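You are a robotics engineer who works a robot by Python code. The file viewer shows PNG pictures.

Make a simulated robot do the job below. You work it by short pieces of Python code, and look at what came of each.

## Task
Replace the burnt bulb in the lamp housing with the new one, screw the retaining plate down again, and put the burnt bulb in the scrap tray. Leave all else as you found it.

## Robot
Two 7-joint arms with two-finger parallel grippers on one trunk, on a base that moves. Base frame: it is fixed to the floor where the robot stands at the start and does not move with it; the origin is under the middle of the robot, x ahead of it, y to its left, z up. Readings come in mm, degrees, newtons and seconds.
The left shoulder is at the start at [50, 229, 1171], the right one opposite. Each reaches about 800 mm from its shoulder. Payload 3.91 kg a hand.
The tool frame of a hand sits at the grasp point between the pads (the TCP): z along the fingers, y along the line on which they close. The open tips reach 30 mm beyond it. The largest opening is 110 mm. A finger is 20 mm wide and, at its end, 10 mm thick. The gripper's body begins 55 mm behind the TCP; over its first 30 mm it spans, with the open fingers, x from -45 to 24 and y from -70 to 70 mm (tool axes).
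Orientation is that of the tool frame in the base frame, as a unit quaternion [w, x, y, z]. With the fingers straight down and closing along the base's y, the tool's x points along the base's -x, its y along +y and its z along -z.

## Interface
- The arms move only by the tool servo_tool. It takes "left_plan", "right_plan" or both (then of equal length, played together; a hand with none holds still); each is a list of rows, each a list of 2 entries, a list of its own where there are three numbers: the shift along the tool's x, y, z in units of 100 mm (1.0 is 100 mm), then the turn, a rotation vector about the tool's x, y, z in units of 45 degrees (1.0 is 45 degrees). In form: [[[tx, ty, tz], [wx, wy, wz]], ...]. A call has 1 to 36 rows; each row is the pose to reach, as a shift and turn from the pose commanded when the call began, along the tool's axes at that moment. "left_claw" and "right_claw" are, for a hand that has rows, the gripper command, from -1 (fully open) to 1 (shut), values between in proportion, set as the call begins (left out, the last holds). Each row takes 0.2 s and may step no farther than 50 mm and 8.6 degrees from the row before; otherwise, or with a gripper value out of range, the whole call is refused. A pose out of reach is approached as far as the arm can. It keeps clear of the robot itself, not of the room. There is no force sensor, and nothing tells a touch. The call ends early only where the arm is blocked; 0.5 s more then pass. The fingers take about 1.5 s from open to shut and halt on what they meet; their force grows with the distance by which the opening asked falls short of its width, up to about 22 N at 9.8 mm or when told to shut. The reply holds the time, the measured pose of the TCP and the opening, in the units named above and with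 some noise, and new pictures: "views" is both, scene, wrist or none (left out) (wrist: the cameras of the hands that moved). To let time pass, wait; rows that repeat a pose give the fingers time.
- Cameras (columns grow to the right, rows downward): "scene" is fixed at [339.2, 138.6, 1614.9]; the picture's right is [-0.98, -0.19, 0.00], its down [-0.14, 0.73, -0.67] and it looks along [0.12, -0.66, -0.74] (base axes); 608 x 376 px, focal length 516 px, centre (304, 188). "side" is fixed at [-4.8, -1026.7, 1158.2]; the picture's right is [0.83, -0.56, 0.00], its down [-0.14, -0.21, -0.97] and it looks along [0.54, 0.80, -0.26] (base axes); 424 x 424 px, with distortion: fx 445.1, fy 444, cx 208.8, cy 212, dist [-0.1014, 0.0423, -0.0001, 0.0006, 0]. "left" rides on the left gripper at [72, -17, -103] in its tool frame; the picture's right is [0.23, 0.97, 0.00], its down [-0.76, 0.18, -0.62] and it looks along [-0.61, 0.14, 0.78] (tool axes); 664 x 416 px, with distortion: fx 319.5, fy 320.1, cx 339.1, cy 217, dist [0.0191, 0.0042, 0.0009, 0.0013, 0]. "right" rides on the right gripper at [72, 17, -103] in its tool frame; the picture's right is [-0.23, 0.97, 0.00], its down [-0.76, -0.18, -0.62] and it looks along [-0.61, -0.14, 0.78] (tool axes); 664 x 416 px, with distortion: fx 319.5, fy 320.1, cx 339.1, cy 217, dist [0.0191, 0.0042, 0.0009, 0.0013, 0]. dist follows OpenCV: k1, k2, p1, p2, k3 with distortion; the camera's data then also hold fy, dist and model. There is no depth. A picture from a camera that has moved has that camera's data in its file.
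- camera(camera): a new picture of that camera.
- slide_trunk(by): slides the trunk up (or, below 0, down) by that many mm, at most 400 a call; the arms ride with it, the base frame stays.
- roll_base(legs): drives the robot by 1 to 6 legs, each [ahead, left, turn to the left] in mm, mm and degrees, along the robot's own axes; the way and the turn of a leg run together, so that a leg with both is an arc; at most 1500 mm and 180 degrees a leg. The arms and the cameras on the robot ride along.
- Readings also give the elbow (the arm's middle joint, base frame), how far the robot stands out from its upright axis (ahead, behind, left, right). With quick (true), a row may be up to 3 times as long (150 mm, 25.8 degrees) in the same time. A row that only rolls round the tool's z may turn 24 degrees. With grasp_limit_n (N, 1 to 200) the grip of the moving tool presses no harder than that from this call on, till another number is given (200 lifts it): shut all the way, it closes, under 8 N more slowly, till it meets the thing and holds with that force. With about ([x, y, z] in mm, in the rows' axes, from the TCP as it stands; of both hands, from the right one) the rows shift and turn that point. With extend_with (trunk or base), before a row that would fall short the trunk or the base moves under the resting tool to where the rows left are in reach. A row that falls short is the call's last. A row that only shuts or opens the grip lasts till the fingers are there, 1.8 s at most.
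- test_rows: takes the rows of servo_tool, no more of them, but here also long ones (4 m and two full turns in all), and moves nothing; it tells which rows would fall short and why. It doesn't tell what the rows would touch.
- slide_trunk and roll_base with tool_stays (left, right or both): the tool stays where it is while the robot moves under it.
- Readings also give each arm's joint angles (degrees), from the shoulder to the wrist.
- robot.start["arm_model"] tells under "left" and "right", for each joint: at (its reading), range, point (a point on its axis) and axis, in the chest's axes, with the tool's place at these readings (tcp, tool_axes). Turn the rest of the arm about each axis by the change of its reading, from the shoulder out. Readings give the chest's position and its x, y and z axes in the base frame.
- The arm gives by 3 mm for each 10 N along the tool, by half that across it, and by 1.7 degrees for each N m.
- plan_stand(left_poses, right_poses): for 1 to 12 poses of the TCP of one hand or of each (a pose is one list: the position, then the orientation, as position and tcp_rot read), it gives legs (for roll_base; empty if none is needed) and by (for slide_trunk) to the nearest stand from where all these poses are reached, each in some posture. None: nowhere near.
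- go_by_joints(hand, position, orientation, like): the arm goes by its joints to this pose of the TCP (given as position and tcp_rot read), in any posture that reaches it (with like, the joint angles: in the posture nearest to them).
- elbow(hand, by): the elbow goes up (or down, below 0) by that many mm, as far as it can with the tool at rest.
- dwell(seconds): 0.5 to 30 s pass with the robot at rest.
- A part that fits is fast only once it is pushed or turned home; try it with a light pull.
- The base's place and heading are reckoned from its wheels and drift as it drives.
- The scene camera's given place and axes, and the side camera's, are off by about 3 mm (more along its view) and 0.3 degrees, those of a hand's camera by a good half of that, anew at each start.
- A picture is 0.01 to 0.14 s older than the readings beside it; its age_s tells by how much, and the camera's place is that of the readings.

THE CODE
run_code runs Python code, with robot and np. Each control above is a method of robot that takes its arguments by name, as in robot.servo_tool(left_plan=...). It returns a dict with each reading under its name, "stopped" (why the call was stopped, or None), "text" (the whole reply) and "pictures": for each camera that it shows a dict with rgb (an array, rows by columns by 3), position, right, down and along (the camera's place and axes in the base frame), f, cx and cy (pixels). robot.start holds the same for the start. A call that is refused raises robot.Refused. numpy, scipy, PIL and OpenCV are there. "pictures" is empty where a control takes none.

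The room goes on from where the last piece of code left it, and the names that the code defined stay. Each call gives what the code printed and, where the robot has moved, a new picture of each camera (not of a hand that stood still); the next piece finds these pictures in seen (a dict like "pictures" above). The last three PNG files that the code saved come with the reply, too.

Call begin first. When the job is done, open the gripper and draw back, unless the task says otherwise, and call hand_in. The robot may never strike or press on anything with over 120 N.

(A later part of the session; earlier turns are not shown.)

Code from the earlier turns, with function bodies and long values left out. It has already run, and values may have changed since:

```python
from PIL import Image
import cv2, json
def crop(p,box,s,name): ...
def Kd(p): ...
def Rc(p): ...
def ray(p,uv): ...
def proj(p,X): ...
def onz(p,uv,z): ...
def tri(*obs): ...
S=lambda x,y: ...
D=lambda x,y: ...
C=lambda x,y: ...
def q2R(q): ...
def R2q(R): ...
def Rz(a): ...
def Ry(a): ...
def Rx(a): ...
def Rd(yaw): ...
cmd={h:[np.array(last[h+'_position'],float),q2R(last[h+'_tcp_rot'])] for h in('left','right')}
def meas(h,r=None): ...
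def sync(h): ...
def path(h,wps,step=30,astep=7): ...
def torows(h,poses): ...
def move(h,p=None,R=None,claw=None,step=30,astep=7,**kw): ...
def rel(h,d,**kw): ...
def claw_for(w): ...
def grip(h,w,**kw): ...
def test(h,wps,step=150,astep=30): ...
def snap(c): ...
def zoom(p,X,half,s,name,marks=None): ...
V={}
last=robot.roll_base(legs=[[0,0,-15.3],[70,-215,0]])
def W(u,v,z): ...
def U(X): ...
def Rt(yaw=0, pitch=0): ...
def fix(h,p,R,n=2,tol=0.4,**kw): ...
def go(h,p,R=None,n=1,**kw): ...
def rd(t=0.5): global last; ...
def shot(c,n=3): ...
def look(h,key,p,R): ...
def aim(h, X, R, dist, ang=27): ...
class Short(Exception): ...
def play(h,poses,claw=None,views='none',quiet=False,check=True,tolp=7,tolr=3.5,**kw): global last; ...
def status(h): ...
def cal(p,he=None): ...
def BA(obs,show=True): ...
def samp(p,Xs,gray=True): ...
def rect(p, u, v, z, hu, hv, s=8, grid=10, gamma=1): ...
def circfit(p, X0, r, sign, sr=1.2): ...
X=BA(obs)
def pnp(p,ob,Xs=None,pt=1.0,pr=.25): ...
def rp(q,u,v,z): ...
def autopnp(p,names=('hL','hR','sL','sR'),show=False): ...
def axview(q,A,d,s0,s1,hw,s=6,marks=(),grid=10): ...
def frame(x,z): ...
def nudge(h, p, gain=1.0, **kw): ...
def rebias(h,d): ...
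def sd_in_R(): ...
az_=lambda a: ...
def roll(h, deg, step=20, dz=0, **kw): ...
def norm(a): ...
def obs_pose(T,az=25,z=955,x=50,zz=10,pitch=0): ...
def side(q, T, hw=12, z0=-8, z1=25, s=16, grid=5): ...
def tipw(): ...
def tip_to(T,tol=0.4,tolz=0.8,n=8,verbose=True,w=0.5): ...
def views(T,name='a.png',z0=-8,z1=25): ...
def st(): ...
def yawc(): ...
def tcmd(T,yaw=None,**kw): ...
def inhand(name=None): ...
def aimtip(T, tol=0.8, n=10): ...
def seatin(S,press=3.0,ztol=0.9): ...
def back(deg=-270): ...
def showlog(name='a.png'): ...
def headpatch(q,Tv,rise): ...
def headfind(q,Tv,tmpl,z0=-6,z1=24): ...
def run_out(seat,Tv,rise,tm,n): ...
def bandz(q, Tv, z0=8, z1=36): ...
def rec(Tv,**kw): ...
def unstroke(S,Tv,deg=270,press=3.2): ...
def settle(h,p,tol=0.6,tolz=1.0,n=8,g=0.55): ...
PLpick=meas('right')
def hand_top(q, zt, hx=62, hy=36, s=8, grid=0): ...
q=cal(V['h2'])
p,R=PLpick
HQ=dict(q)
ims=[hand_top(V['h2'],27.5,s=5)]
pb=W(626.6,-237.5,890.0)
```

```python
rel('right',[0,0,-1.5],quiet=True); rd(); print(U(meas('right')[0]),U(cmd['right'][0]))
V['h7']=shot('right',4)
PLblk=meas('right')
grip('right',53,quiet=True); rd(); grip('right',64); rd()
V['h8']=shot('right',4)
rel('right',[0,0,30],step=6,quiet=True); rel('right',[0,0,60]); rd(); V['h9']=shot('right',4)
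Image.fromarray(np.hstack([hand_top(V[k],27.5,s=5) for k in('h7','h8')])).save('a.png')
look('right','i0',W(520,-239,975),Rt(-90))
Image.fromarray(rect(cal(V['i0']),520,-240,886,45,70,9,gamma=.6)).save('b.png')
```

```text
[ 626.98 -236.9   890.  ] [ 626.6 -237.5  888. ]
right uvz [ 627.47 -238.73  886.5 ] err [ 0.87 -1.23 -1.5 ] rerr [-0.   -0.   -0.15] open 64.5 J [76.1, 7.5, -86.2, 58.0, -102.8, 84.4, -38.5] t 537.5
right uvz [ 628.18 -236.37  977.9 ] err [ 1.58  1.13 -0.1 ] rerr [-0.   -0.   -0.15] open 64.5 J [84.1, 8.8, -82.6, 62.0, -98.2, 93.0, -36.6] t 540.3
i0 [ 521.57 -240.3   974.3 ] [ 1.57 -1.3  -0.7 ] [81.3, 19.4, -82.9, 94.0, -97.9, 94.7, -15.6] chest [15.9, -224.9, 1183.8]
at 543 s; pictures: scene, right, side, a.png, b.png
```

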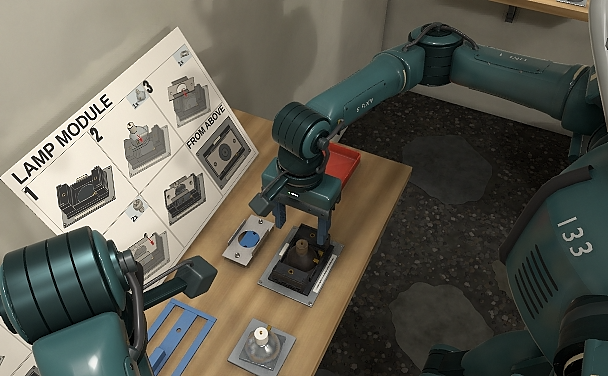

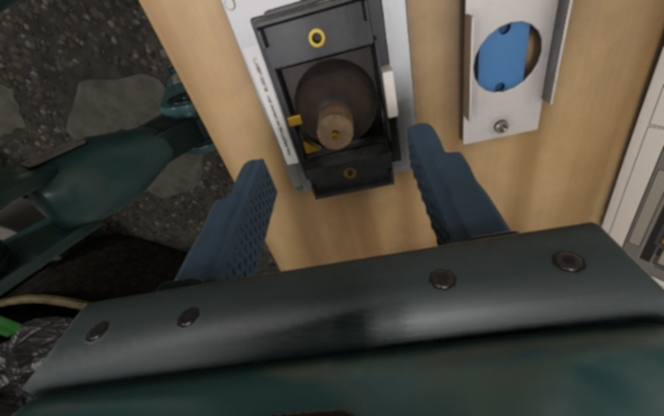

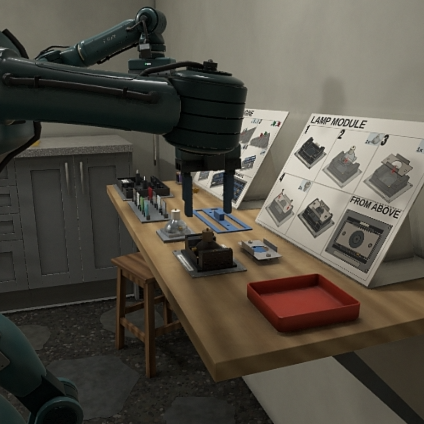

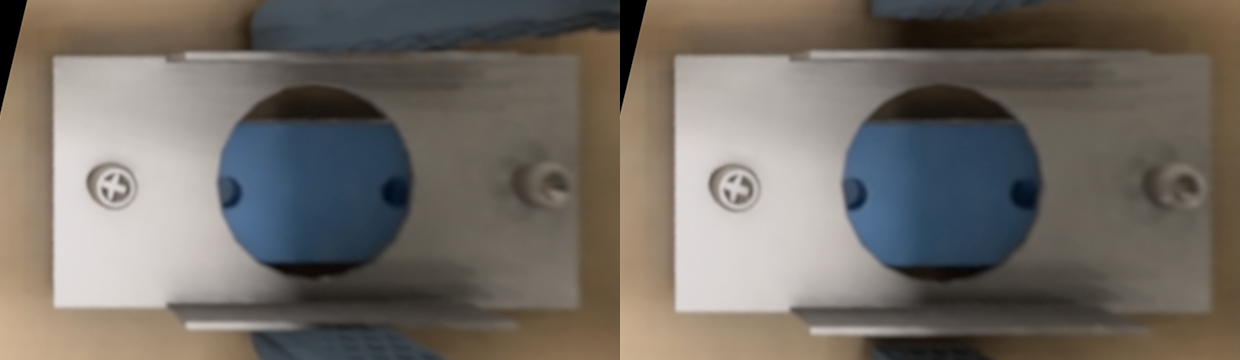

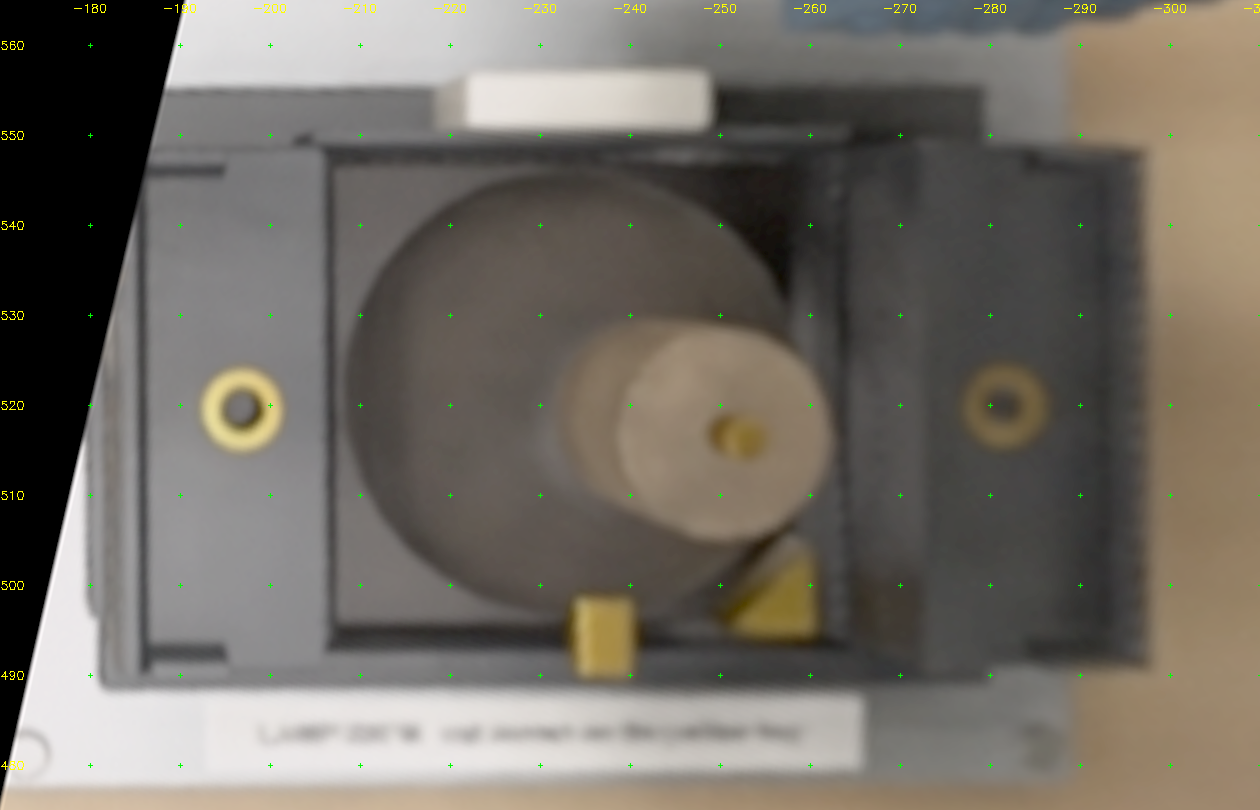

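```python
grip('right',40,quiet=True)
PB=W(520.0,-239.0,924.5); RB=Rt(-89.7)
move('right',PB+[0,0,25],RB,step=10,quiet=True); rd(); V['i1']=shot('right',4)
move('right',PB+[0,0,1],RB,step=6); rd(); settle('right',PB,tol=0.8,n=5)
V['i2']=shot('right',4)
Image.fromarray(np.vstack([rect(cal(V['i2']),520,-240,z,35,60,8,gamma=.6) for z in(911,861)])).save('a.png')
```

```text
right uvz [ 520.8  -239.36  923.3 ] err [ 0.8  -0.36 -2.2 ] rerr [-0.   -0.   -0.25] open 40.6 J [76.9, 19.3, -86.2, 92.7, -102.3, 90.1, -16.4] t 546.6
settled err [0.28 0.02 0.6 ] n 3 cmd-meas [-0.39  0.11  1.66]
at 550 s; pictures: scene, right, side, a.png
```

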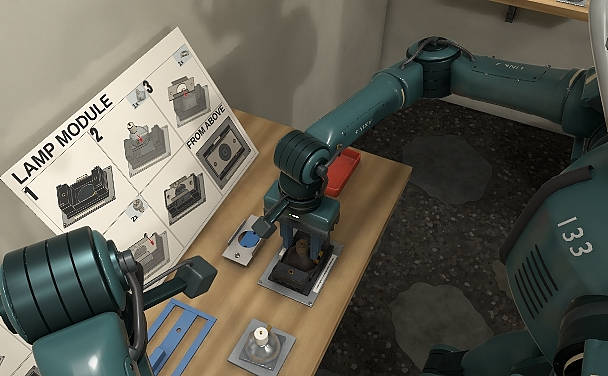

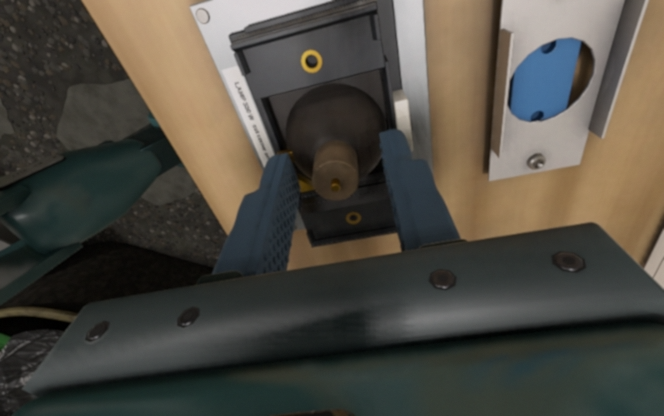

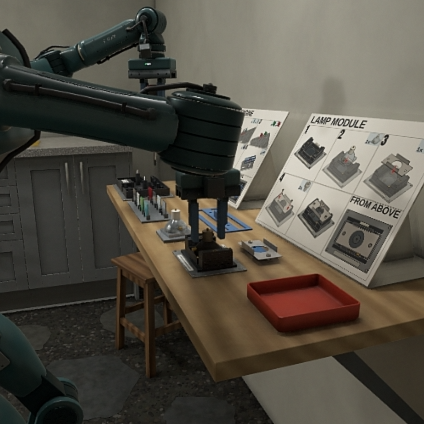

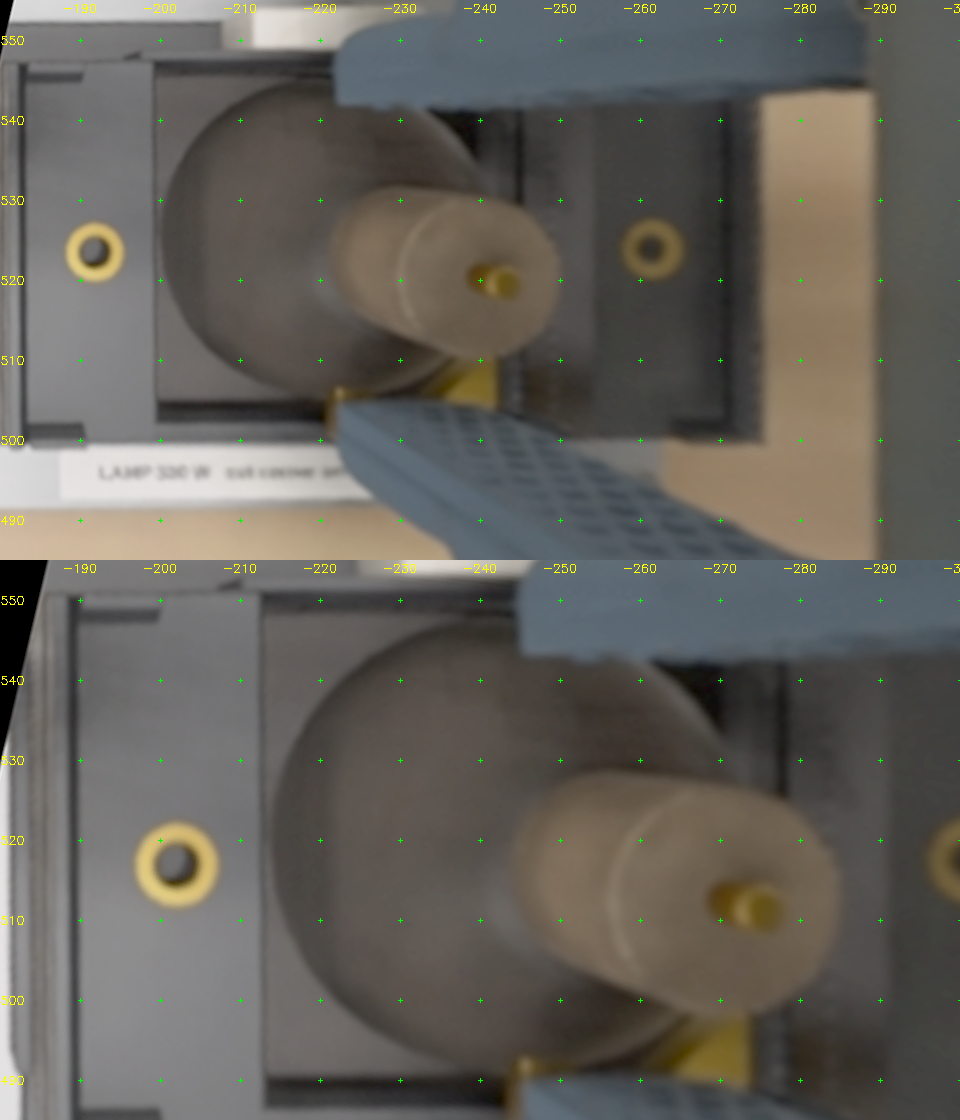

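```python
grip('right',0,grasp_limit_n=14); rd(1); status('right')
OBpick=meas('right'); OBcmd=(cmd['right'][0].copy(),cmd['right'][1].copy()); V['i3']=shot('right',5)
rel('right',[0,0,12],step=3); rd(); V['i4']=shot('right',4); OB12=meas('right')
rel('right',[0,0,28],step=5); rd(); V['i5']=shot('right',4); OB40=meas('right')
rel('right',[0,0,30],step=8); rd()
Image.fromarray(np.vstack([hand_top(V[k],64,hx=55,hy=40,s=6) for k in('i3','i4','i5')])).save('a.png')
```

```text
right uvz [ 520.04 -238.84  925.1 ] err [ 0.14  0.03 -1.66] rerr [-0.09  0.07 -0.25] open 18.4 J [77.0, 19.3, -86.2, 92.7, -102.3, 90.1, -16.3] t 551.3
right uvz [ 520.04 -238.84  925.1 ] err [ 0.14  0.03 -1.66] rerr [-0.09  0.07 -0.25] open 18.4 J [77.0, 19.3, -86.2, 92.7, -102.3, 90.1, -16.4] t 552.3
right uvz [ 519.36 -240.58  937.1 ] err [-0.53 -1.7  -1.66] rerr [-0.09  0.07 -0.25] open 18.4 J [78.1, 19.5, -85.3, 93.5, -101.1, 91.4, -15.9] t 553.5
right uvz [ 521.47 -237.22  965.2 ] err [ 1.57  1.66 -1.56] rerr [-0.09  0.07 -0.16] open 18.4 J [80.6, 19.1, -83.5, 93.6, -98.6, 94.0, -15.6] t 555.6
right uvz [ 520.19 -237.87  994.5 ] err [ 0.3   1.   -2.26] rerr [-0.   -0.   -0.16] open 18.4 J [83.3, 19.2, -81.5, 94.3, -95.8, 96.8, -15.0] t 557.2
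at 558 s; pictures: scene, right, side, a.png
```

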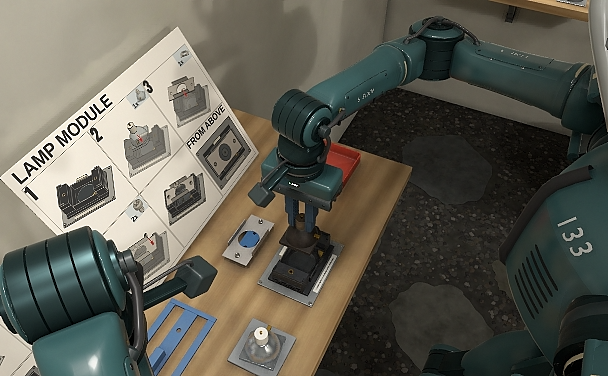

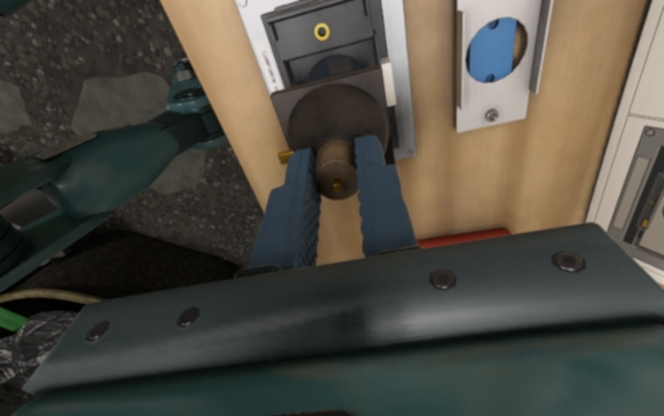

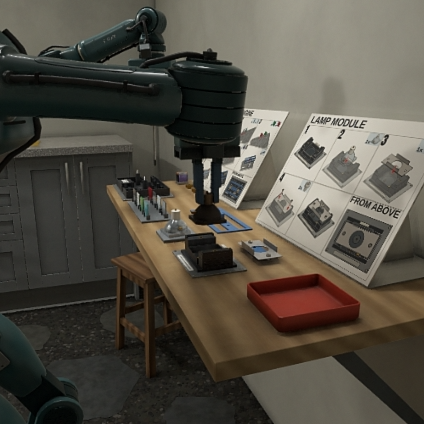

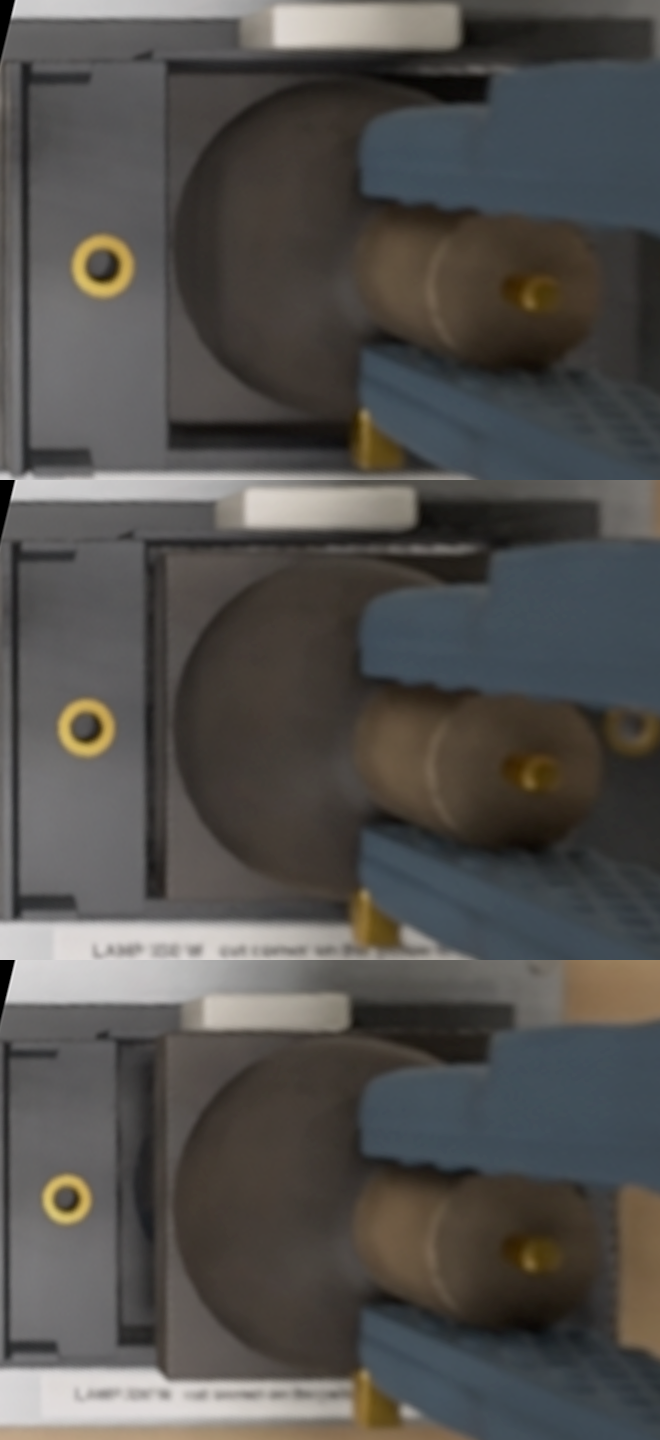

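```python
V['i6']=shot('right',5)
move('right',W(586,-467,997),None,step=20,quiet=True)
move('right',W(586,-467,931),None,step=10); rd()
for k in range(10):
    rel('right',[0,0,-2],quiet=True); rd(); e=(meas('right')[0]-cmd['right'][0])[2]; print(U(meas('right')[0]),round(e,1))
    if e>0.8: break
V['i7']=shot('right',4)
```

```text
right uvz [ 587.17 -466.21  931.2 ] err [1.17 0.79 0.2 ] rerr [-0.09  0.07 -0.25] open 18.4 J [76.1, 46.6, -81.2, 88.0, -99.5, 88.4, -48.4] t 562.4
[ 585.88 -467.18  928.7 ] -0.3
[ 586.39 -467.56  927.6 ] 0.6
[ 587.48 -466.96  924.2 ] -0.8
[ 588.85 -466.7   923.4 ] 0.4
[ 586.49 -465.98  920.3 ] -0.7
[ 587.39 -466.26  918.1 ] -0.9
[ 586.91 -466.39  918.  ] 1.0
at 570 s; pictures: scene, right, side
```

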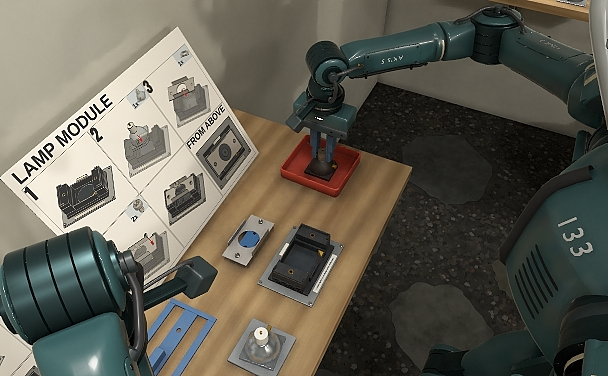

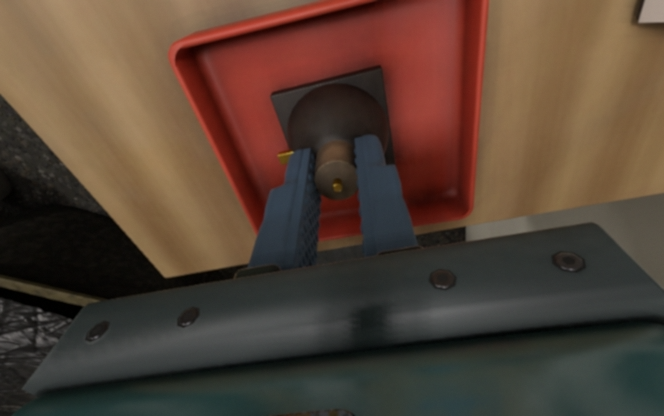

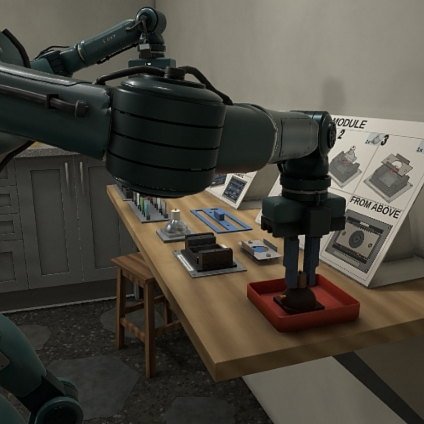

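```python
rel('right',[0,0,-1.5],quiet=True); rd(); print(U(meas('right')[0]))
assert meas('right')[0][2]>917.3
rel('right',[0,0,1.5],quiet=True)
grip('right',44); rd()
rel('right',[0,0,30],step=8,quiet=True); rel('right',[0,0,50],quiet=True)
look('right','j0',W(520,-239,960),Rt(-90))
look('right','j1',W(535,-239,960),Rt(0))
Image.fromarray(np.vstack([rect(cal(V[k]),520,-240,860,40,60,8,gamma=.55) for k in('j0','j1')])).save('a.png')
rel('right',[0,0,25],quiet=True)
look('right','j2',W(500,-72,975),Rt(0))
Image.fromarray(rect(cal(V['j2']),500,-70,860,50,50,9,gamma=.8)).save('b.png')
```

```text
[ 587.01 -466.36  918.  ]
right uvz [ 586.19 -467.2   915.2 ] err [ 0.19 -0.2  -1.8 ] rerr [-0.   -0.   -0.16] open 43.7 J [74.6, 46.4, -81.7, 87.5, -100.5, 86.6, -48.7] t 571.9
j0 [ 518.25 -239.53  960.  ] [-1.75 -0.53  0.  ] [78.5, 19.6, -82.0, 94.6, -100.6, 94.9, -15.5] chest [15.9, -224.9, 1183.8]
j1 [ 535.39 -240.11  957.1 ] [ 0.39 -1.11 -2.9 ] [82.0, 18.8, -86.2, 90.3, -97.6, 91.2, -107.9] chest [15.9, -224.9, 1183.8]
j2 [499.65 -72.35 974.5 ] [-0.35 -0.35 -0.5 ] [84.4, -10.2, -86.7, 68.7, -96.7, 92.0, -100.4] chest [15.9, -224.9, 1183.8]
at 585 s; pictures: scene, right, side, a.png, b.png
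```

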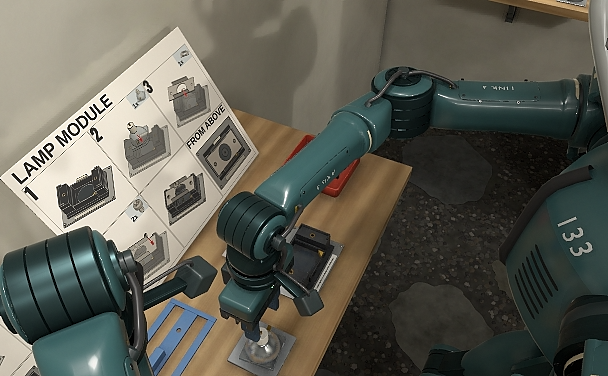

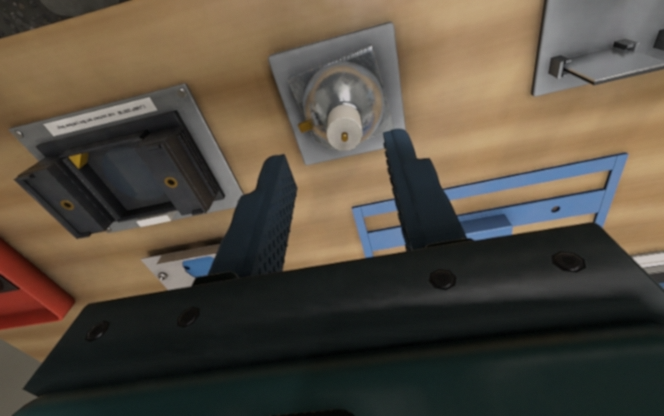

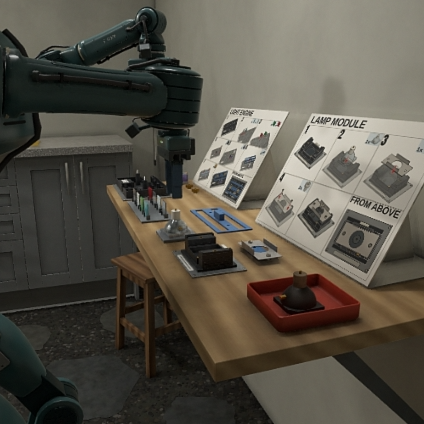

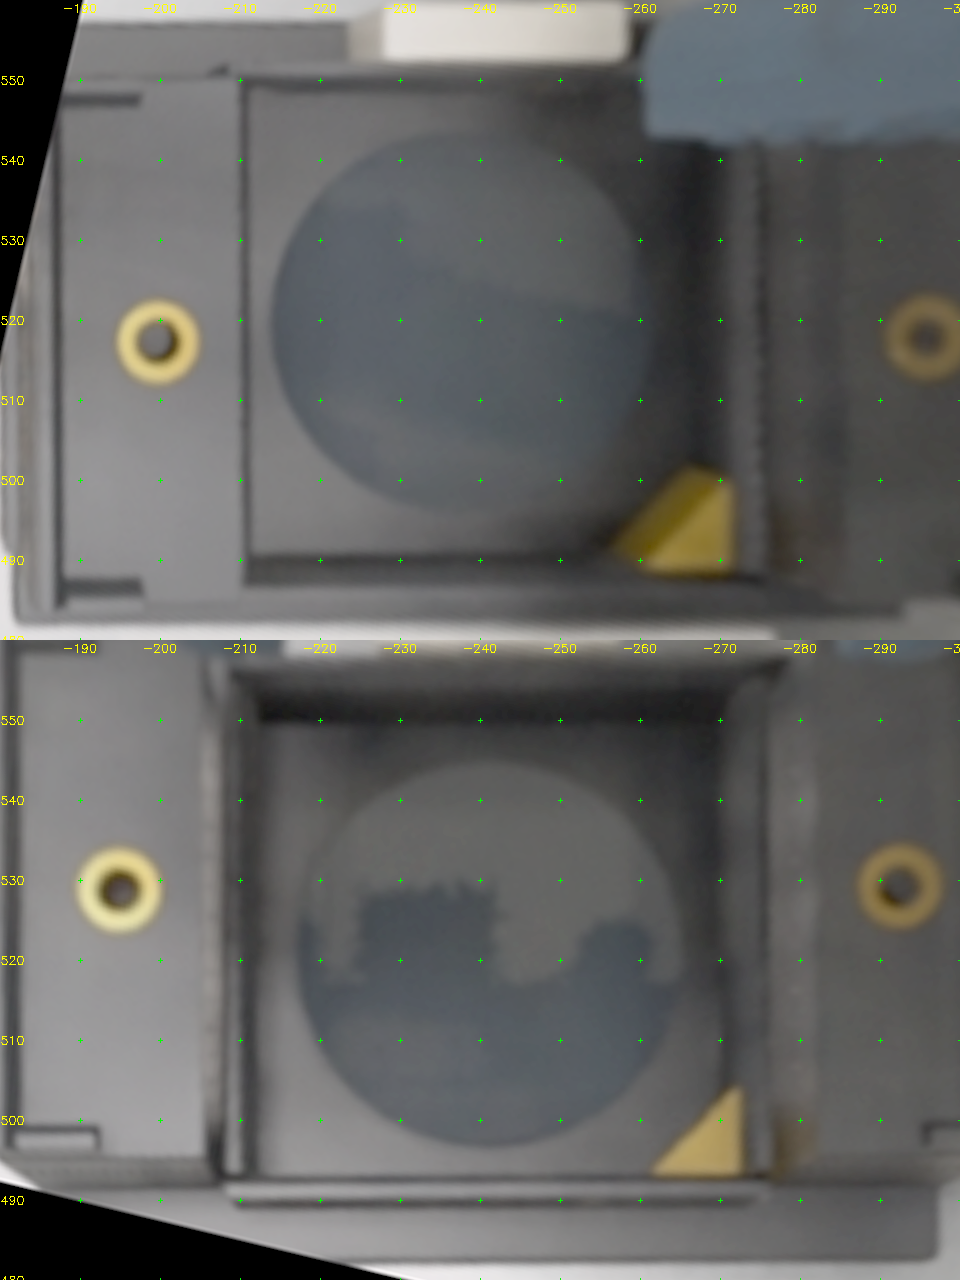

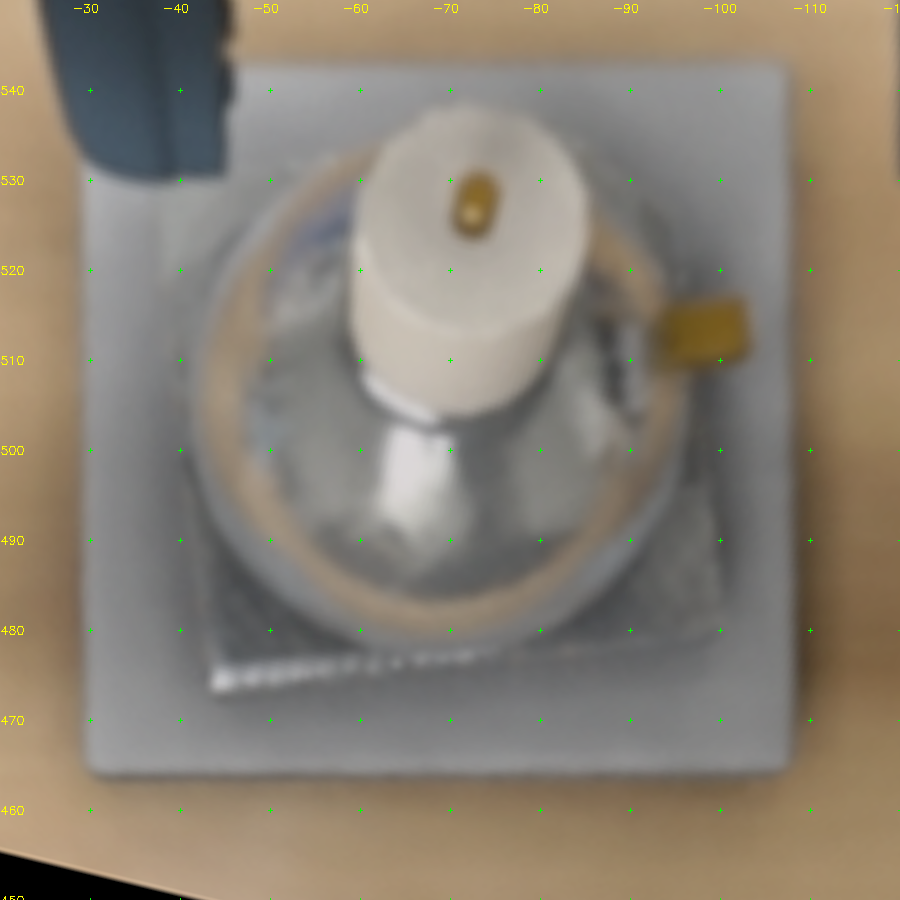

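```python
look('right','j3',W(502,-80,965),Rt(-85))
look('right','j4',W(520,-70,965),Rt(5.5))
def goldc(q,X0,r=7):
    u,v=proj(q,X0)[0]; x0,y0=int(u)-r,int(v)-r; a=q['rgb'][y0:y0+2*r+1,x0:x0+2*r+1].astype(float)
    w=((a[...,0]-a[...,2])/(a.sum(2)+1)*3); w=np.clip(w-np.median(w)-0.15,0,None); yy,xx=np.indices(w.shape)
    return np.array([x0+(w*xx).sum()/w.sum(),y0+(w*yy).sum()/w.sum()])
X0=W(502,-69,914)
ob=[(cal(V[k]),goldc(cal(V[k]),X0,9)) for k in('j2','j3','j4')]
t,e=tri(*ob); print('new pin',U(t),e)
ob=[(cal(V[k]),goldc(cal(V[k]),X['pin'],9)) for k in('b0','b4','i0','i1','h0')]
t2,e=tri(*ob); print('old pin',U(t2),e)
Image.fromarray(np.vstack([np.hstack([rect(cal(V[k]),502,-70,860,38,38,8,gamma=1) for k in ks]) for ks in(('j3','j4'),('c8','c9'))])).save('b.png')
```

```text
j3 [503.4  -81.69 964.2 ] [ 1.4  -1.69 -0.8 ] [81.5, -8.8, -84.5, 69.5, -100.0, 93.4, -16.5] chest [14.8, -224.5, 1183.4]
j4 [521.63 -71.32 963.6 ] [ 1.63 -1.32 -1.4 ] [84.6, -11.8, -88.2, 62.0, -96.0, 90.0, -110.9] chest [14.7, -224.5, 1183.4]
new pin [503.65 -68.92 910.63] [1.01 0.91 1.34]
old pin [ 520.35 -239.1   914.23] [0.65 1.03 0.7  1.96 0.48]
at 593 s; pictures: scene, right, side, b.png
```

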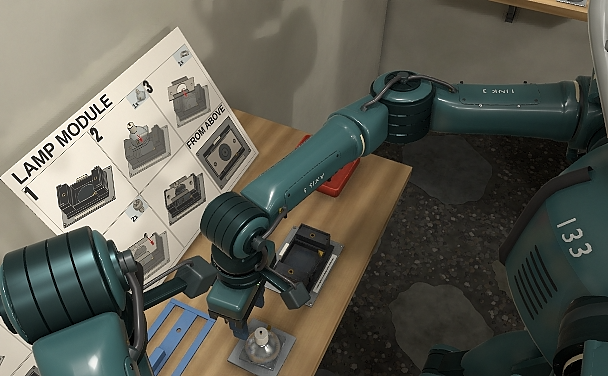

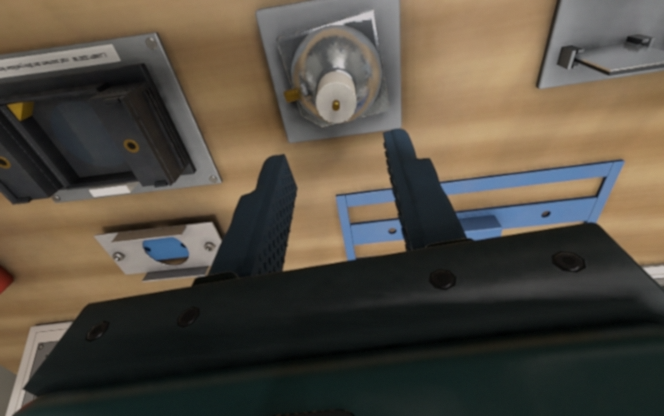

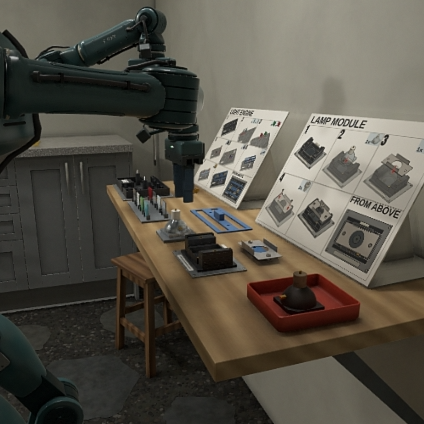

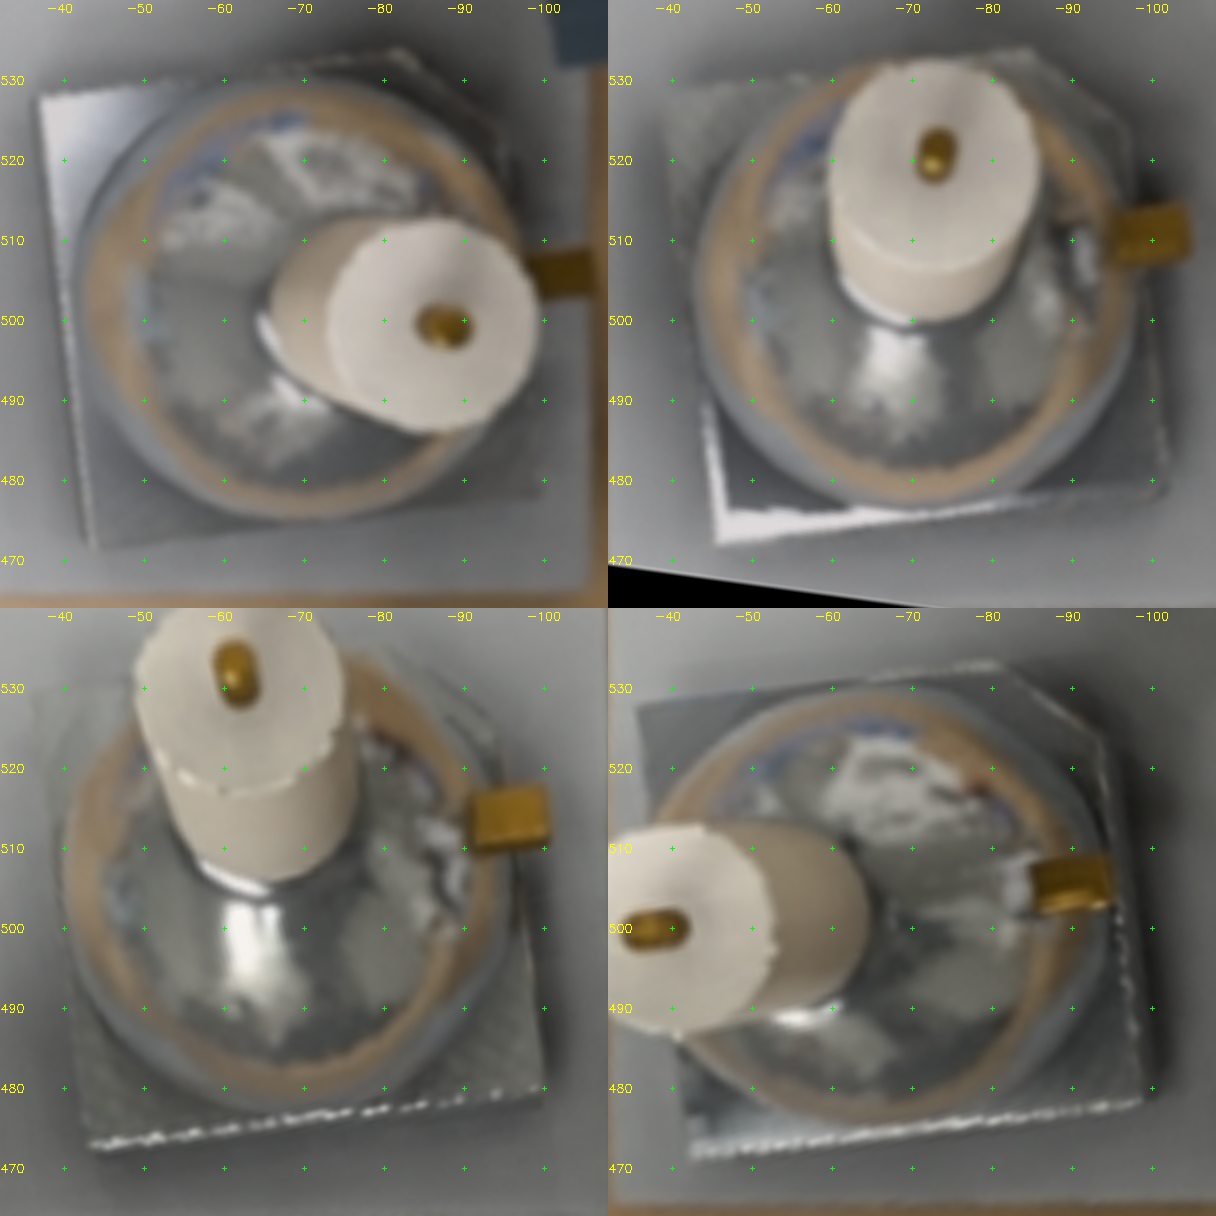

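```python
PN=W(503.3,-69.8,922.5); RN=Rt(6.6)
move('right',PN+[0,0,35],RN,claw=claw_for(40),step=10,quiet=True)
move('right',PN+[0,0,1],RN,step=6); rd(); settle('right',PN,tol=0.8,n=5)
V['k0']=shot('right',4)
Image.fromarray(np.vstack([np.hstack([hand_top(V[k],z,hx=45,hy=36,s=7,grid=0) for k in('i2','k0')]) for z in(14,64)])).save('a.png')
```

```text
right uvz [503.7  -69.71 922.1 ] err [ 0.4   0.09 -1.4 ] rerr [ 0.09  0.13 -0.43] open 40.6 J [80.6, -11.2, -91.5, 65.2, -98.4, 86.4, -108.7] t 595.2
settled err [ 0.38  0.19 -0.4 ] n 0 cmd-meas [-0.38 -0.19  1.4 ]
at 596 s; pictures: scene, right, side, a.png
```

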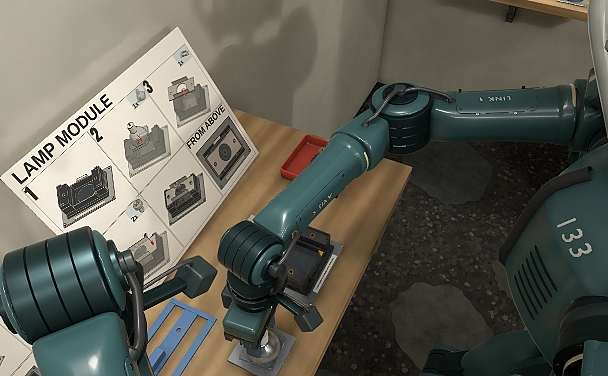

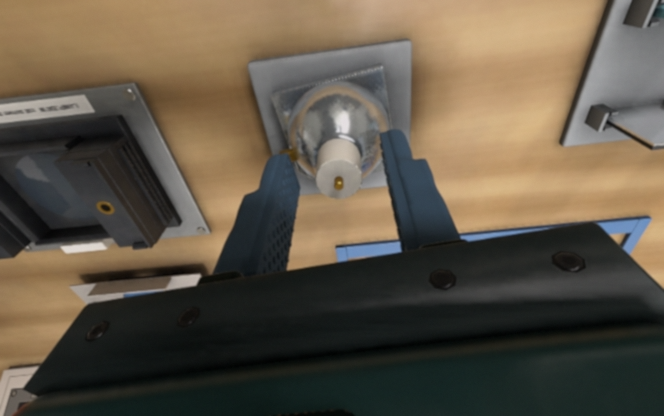

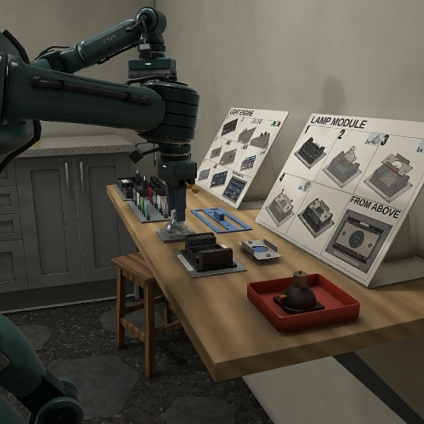

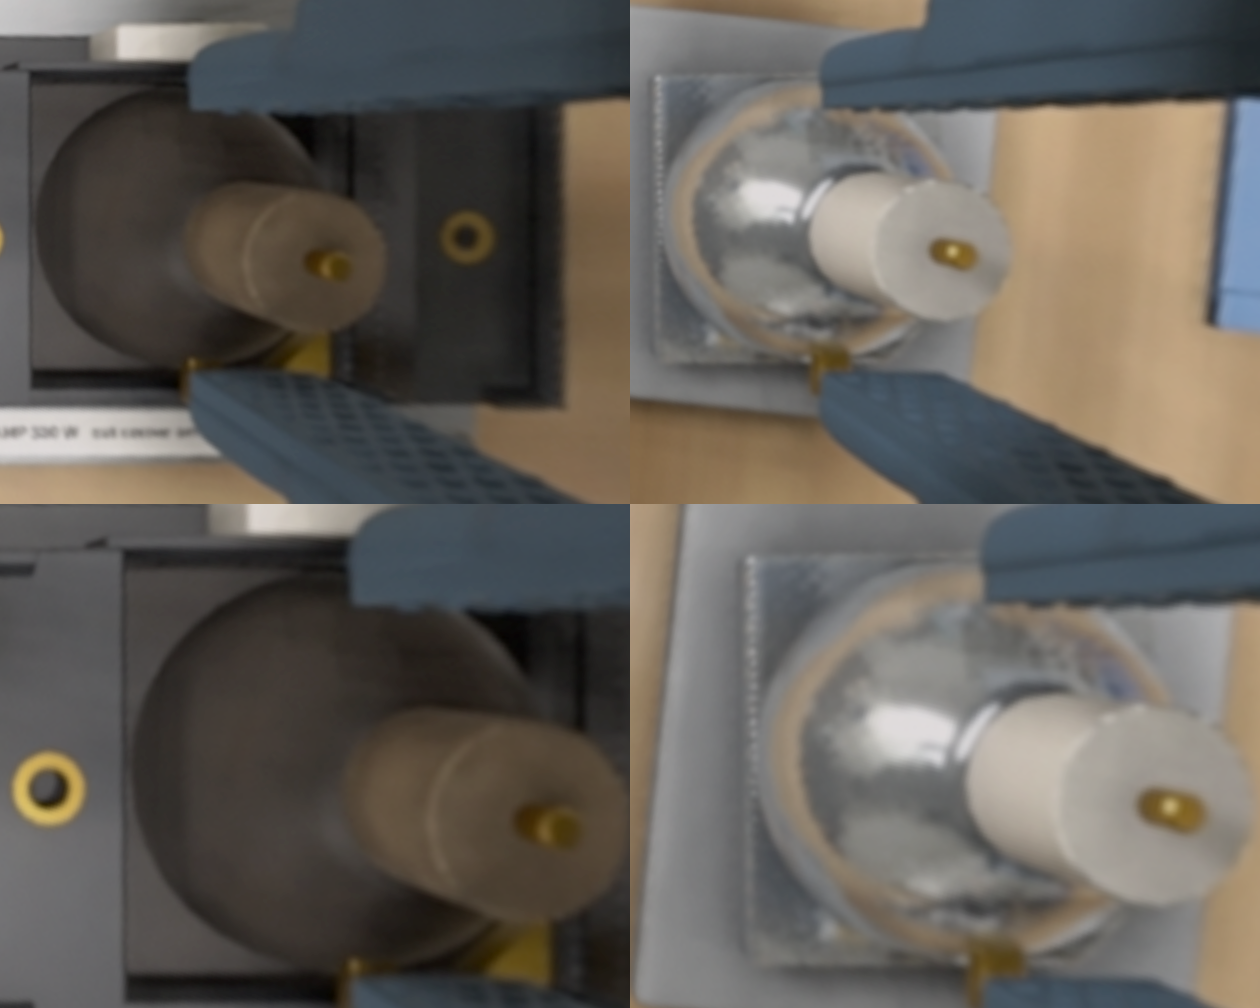

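```python
p,R=meas('right'); tgt=p+R@np.array([0.2,1.6,0.5])
settle('right',tgt,tol=0.6,n=6)
grip('right',0,grasp_limit_n=14); rd(1); status('right')
NBpick=meas('right'); V['k1']=shot('right',4)
rel('right',[0,0,12],step=4,quiet=True); rel('right',[0,0,65],step=10); rd()
V['k2']=shot('right',5)
Image.fromarray(np.vstack([np.hstack([hand_top(V[k],z,hx=45,hy=36,s=7,grid=0) for k in('i6','k2')]) for z in(14,64)])).save('a.png')
```

```text
settled err [-0.73  0.62  0.5 ] n 5 cmd-meas [-0.04 -0.49  0.81]
right uvz [502.62 -67.2  922.1 ] err [ 0.08  0.71 -0.81] rerr [-0.11 -0.02 -0.32] open 18.4 J [80.7, -11.8, -91.7, 64.7, -98.5, 86.5, -108.7] t 602.7
right uvz [502.62 -67.2  922.1 ] err [ 0.08  0.71 -0.81] rerr [-0.11 -0.02 -0.32] open 18.4 J [80.7, -11.8, -91.7, 64.7, -98.5, 86.5, -108.7] t 603.7
right uvz [502.77 -67.37 998.5 ] err [ 0.23  0.54 -1.41] rerr [-0.23 -0.04 -0.32] open 18.4 J [87.7, -11.6, -85.3, 66.3, -94.2, 94.1, -107.8] t 606.4
at 607 s; pictures: scene, right, side, a.png
```

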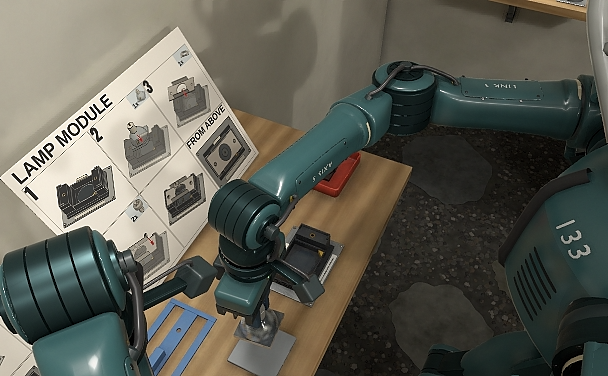

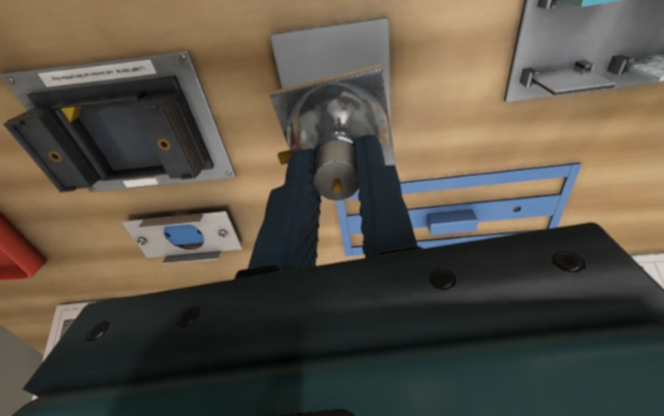

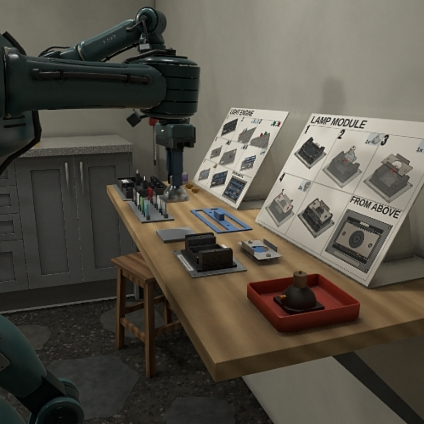

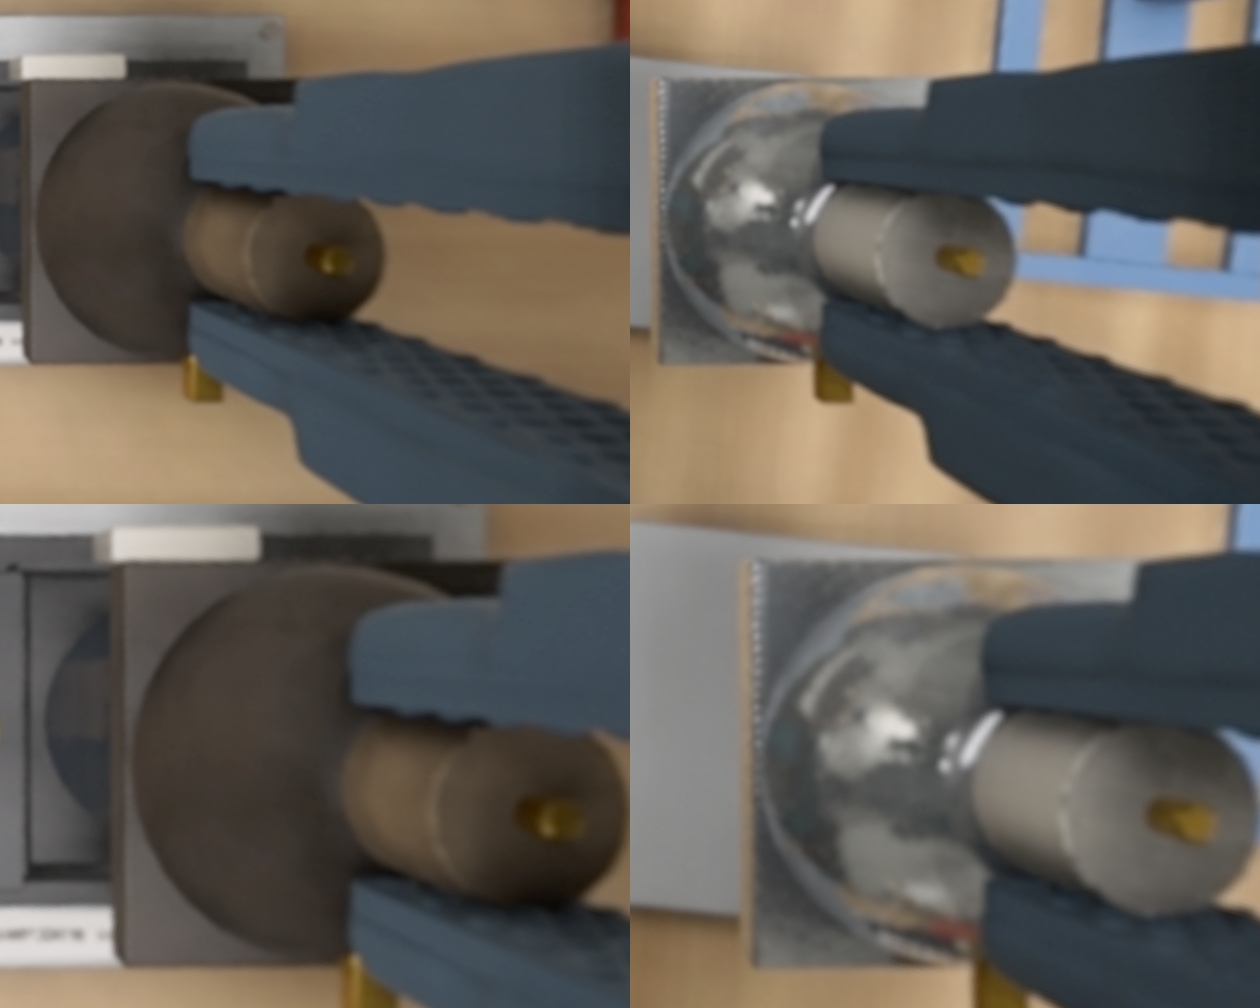

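```python
pO=OBpick[0]; RO=OBcmd[1]
move('right',pO+[0,0,75],RO,step=15,astep=5,quiet=True)
move('right',pO+[0,0,41.5],RO,step=8); rd(); settle('right',pO+[0,0,40],tol=0.9,tolz=1.5,n=4)
V['k3']=shot('right',4)
move('right',cmd['right'][0]-[0,0,24],RO,step=4); rd(); settle('right',pO+[0,0,15],tol=0.7,tolz=1.5,n=6)
V['k4']=shot('right',4)
Image.fromarray(np.vstack([np.hstack([hand_top(V[k],64,hx=55,hy=40,s=6) for k in ks]) for ks in(('i5','k3'),('i4','k4'))])).save('a.png')
```

```text
right uvz [ 521.52 -238.96  964.1 ] err [ 1.48 -0.12 -2.5 ] rerr [ 0.09 -0.07 -0.  ] open 18.4 J [82.1, 19.7, -84.8, 94.3, -97.4, 92.9, -15.5] t 612.7
settled err [-0.45  0.5   1.1 ] n 2 cmd-meas [-0.56 -1.    1.06]
right uvz [ 519.52 -239.6   942.6 ] err [ 0.48 -0.26 -0.66] rerr [-0.07 -0.09 -0.  ] open 18.4 J [80.1, 19.8, -86.3, 94.1, -99.4, 90.9, -15.6] t 616.9
settled err [-0.31 -0.39  0.4 ] n 2 cmd-meas [0.2  0.59 0.84]
at 620 s; pictures: scene, right, side, a.png
```

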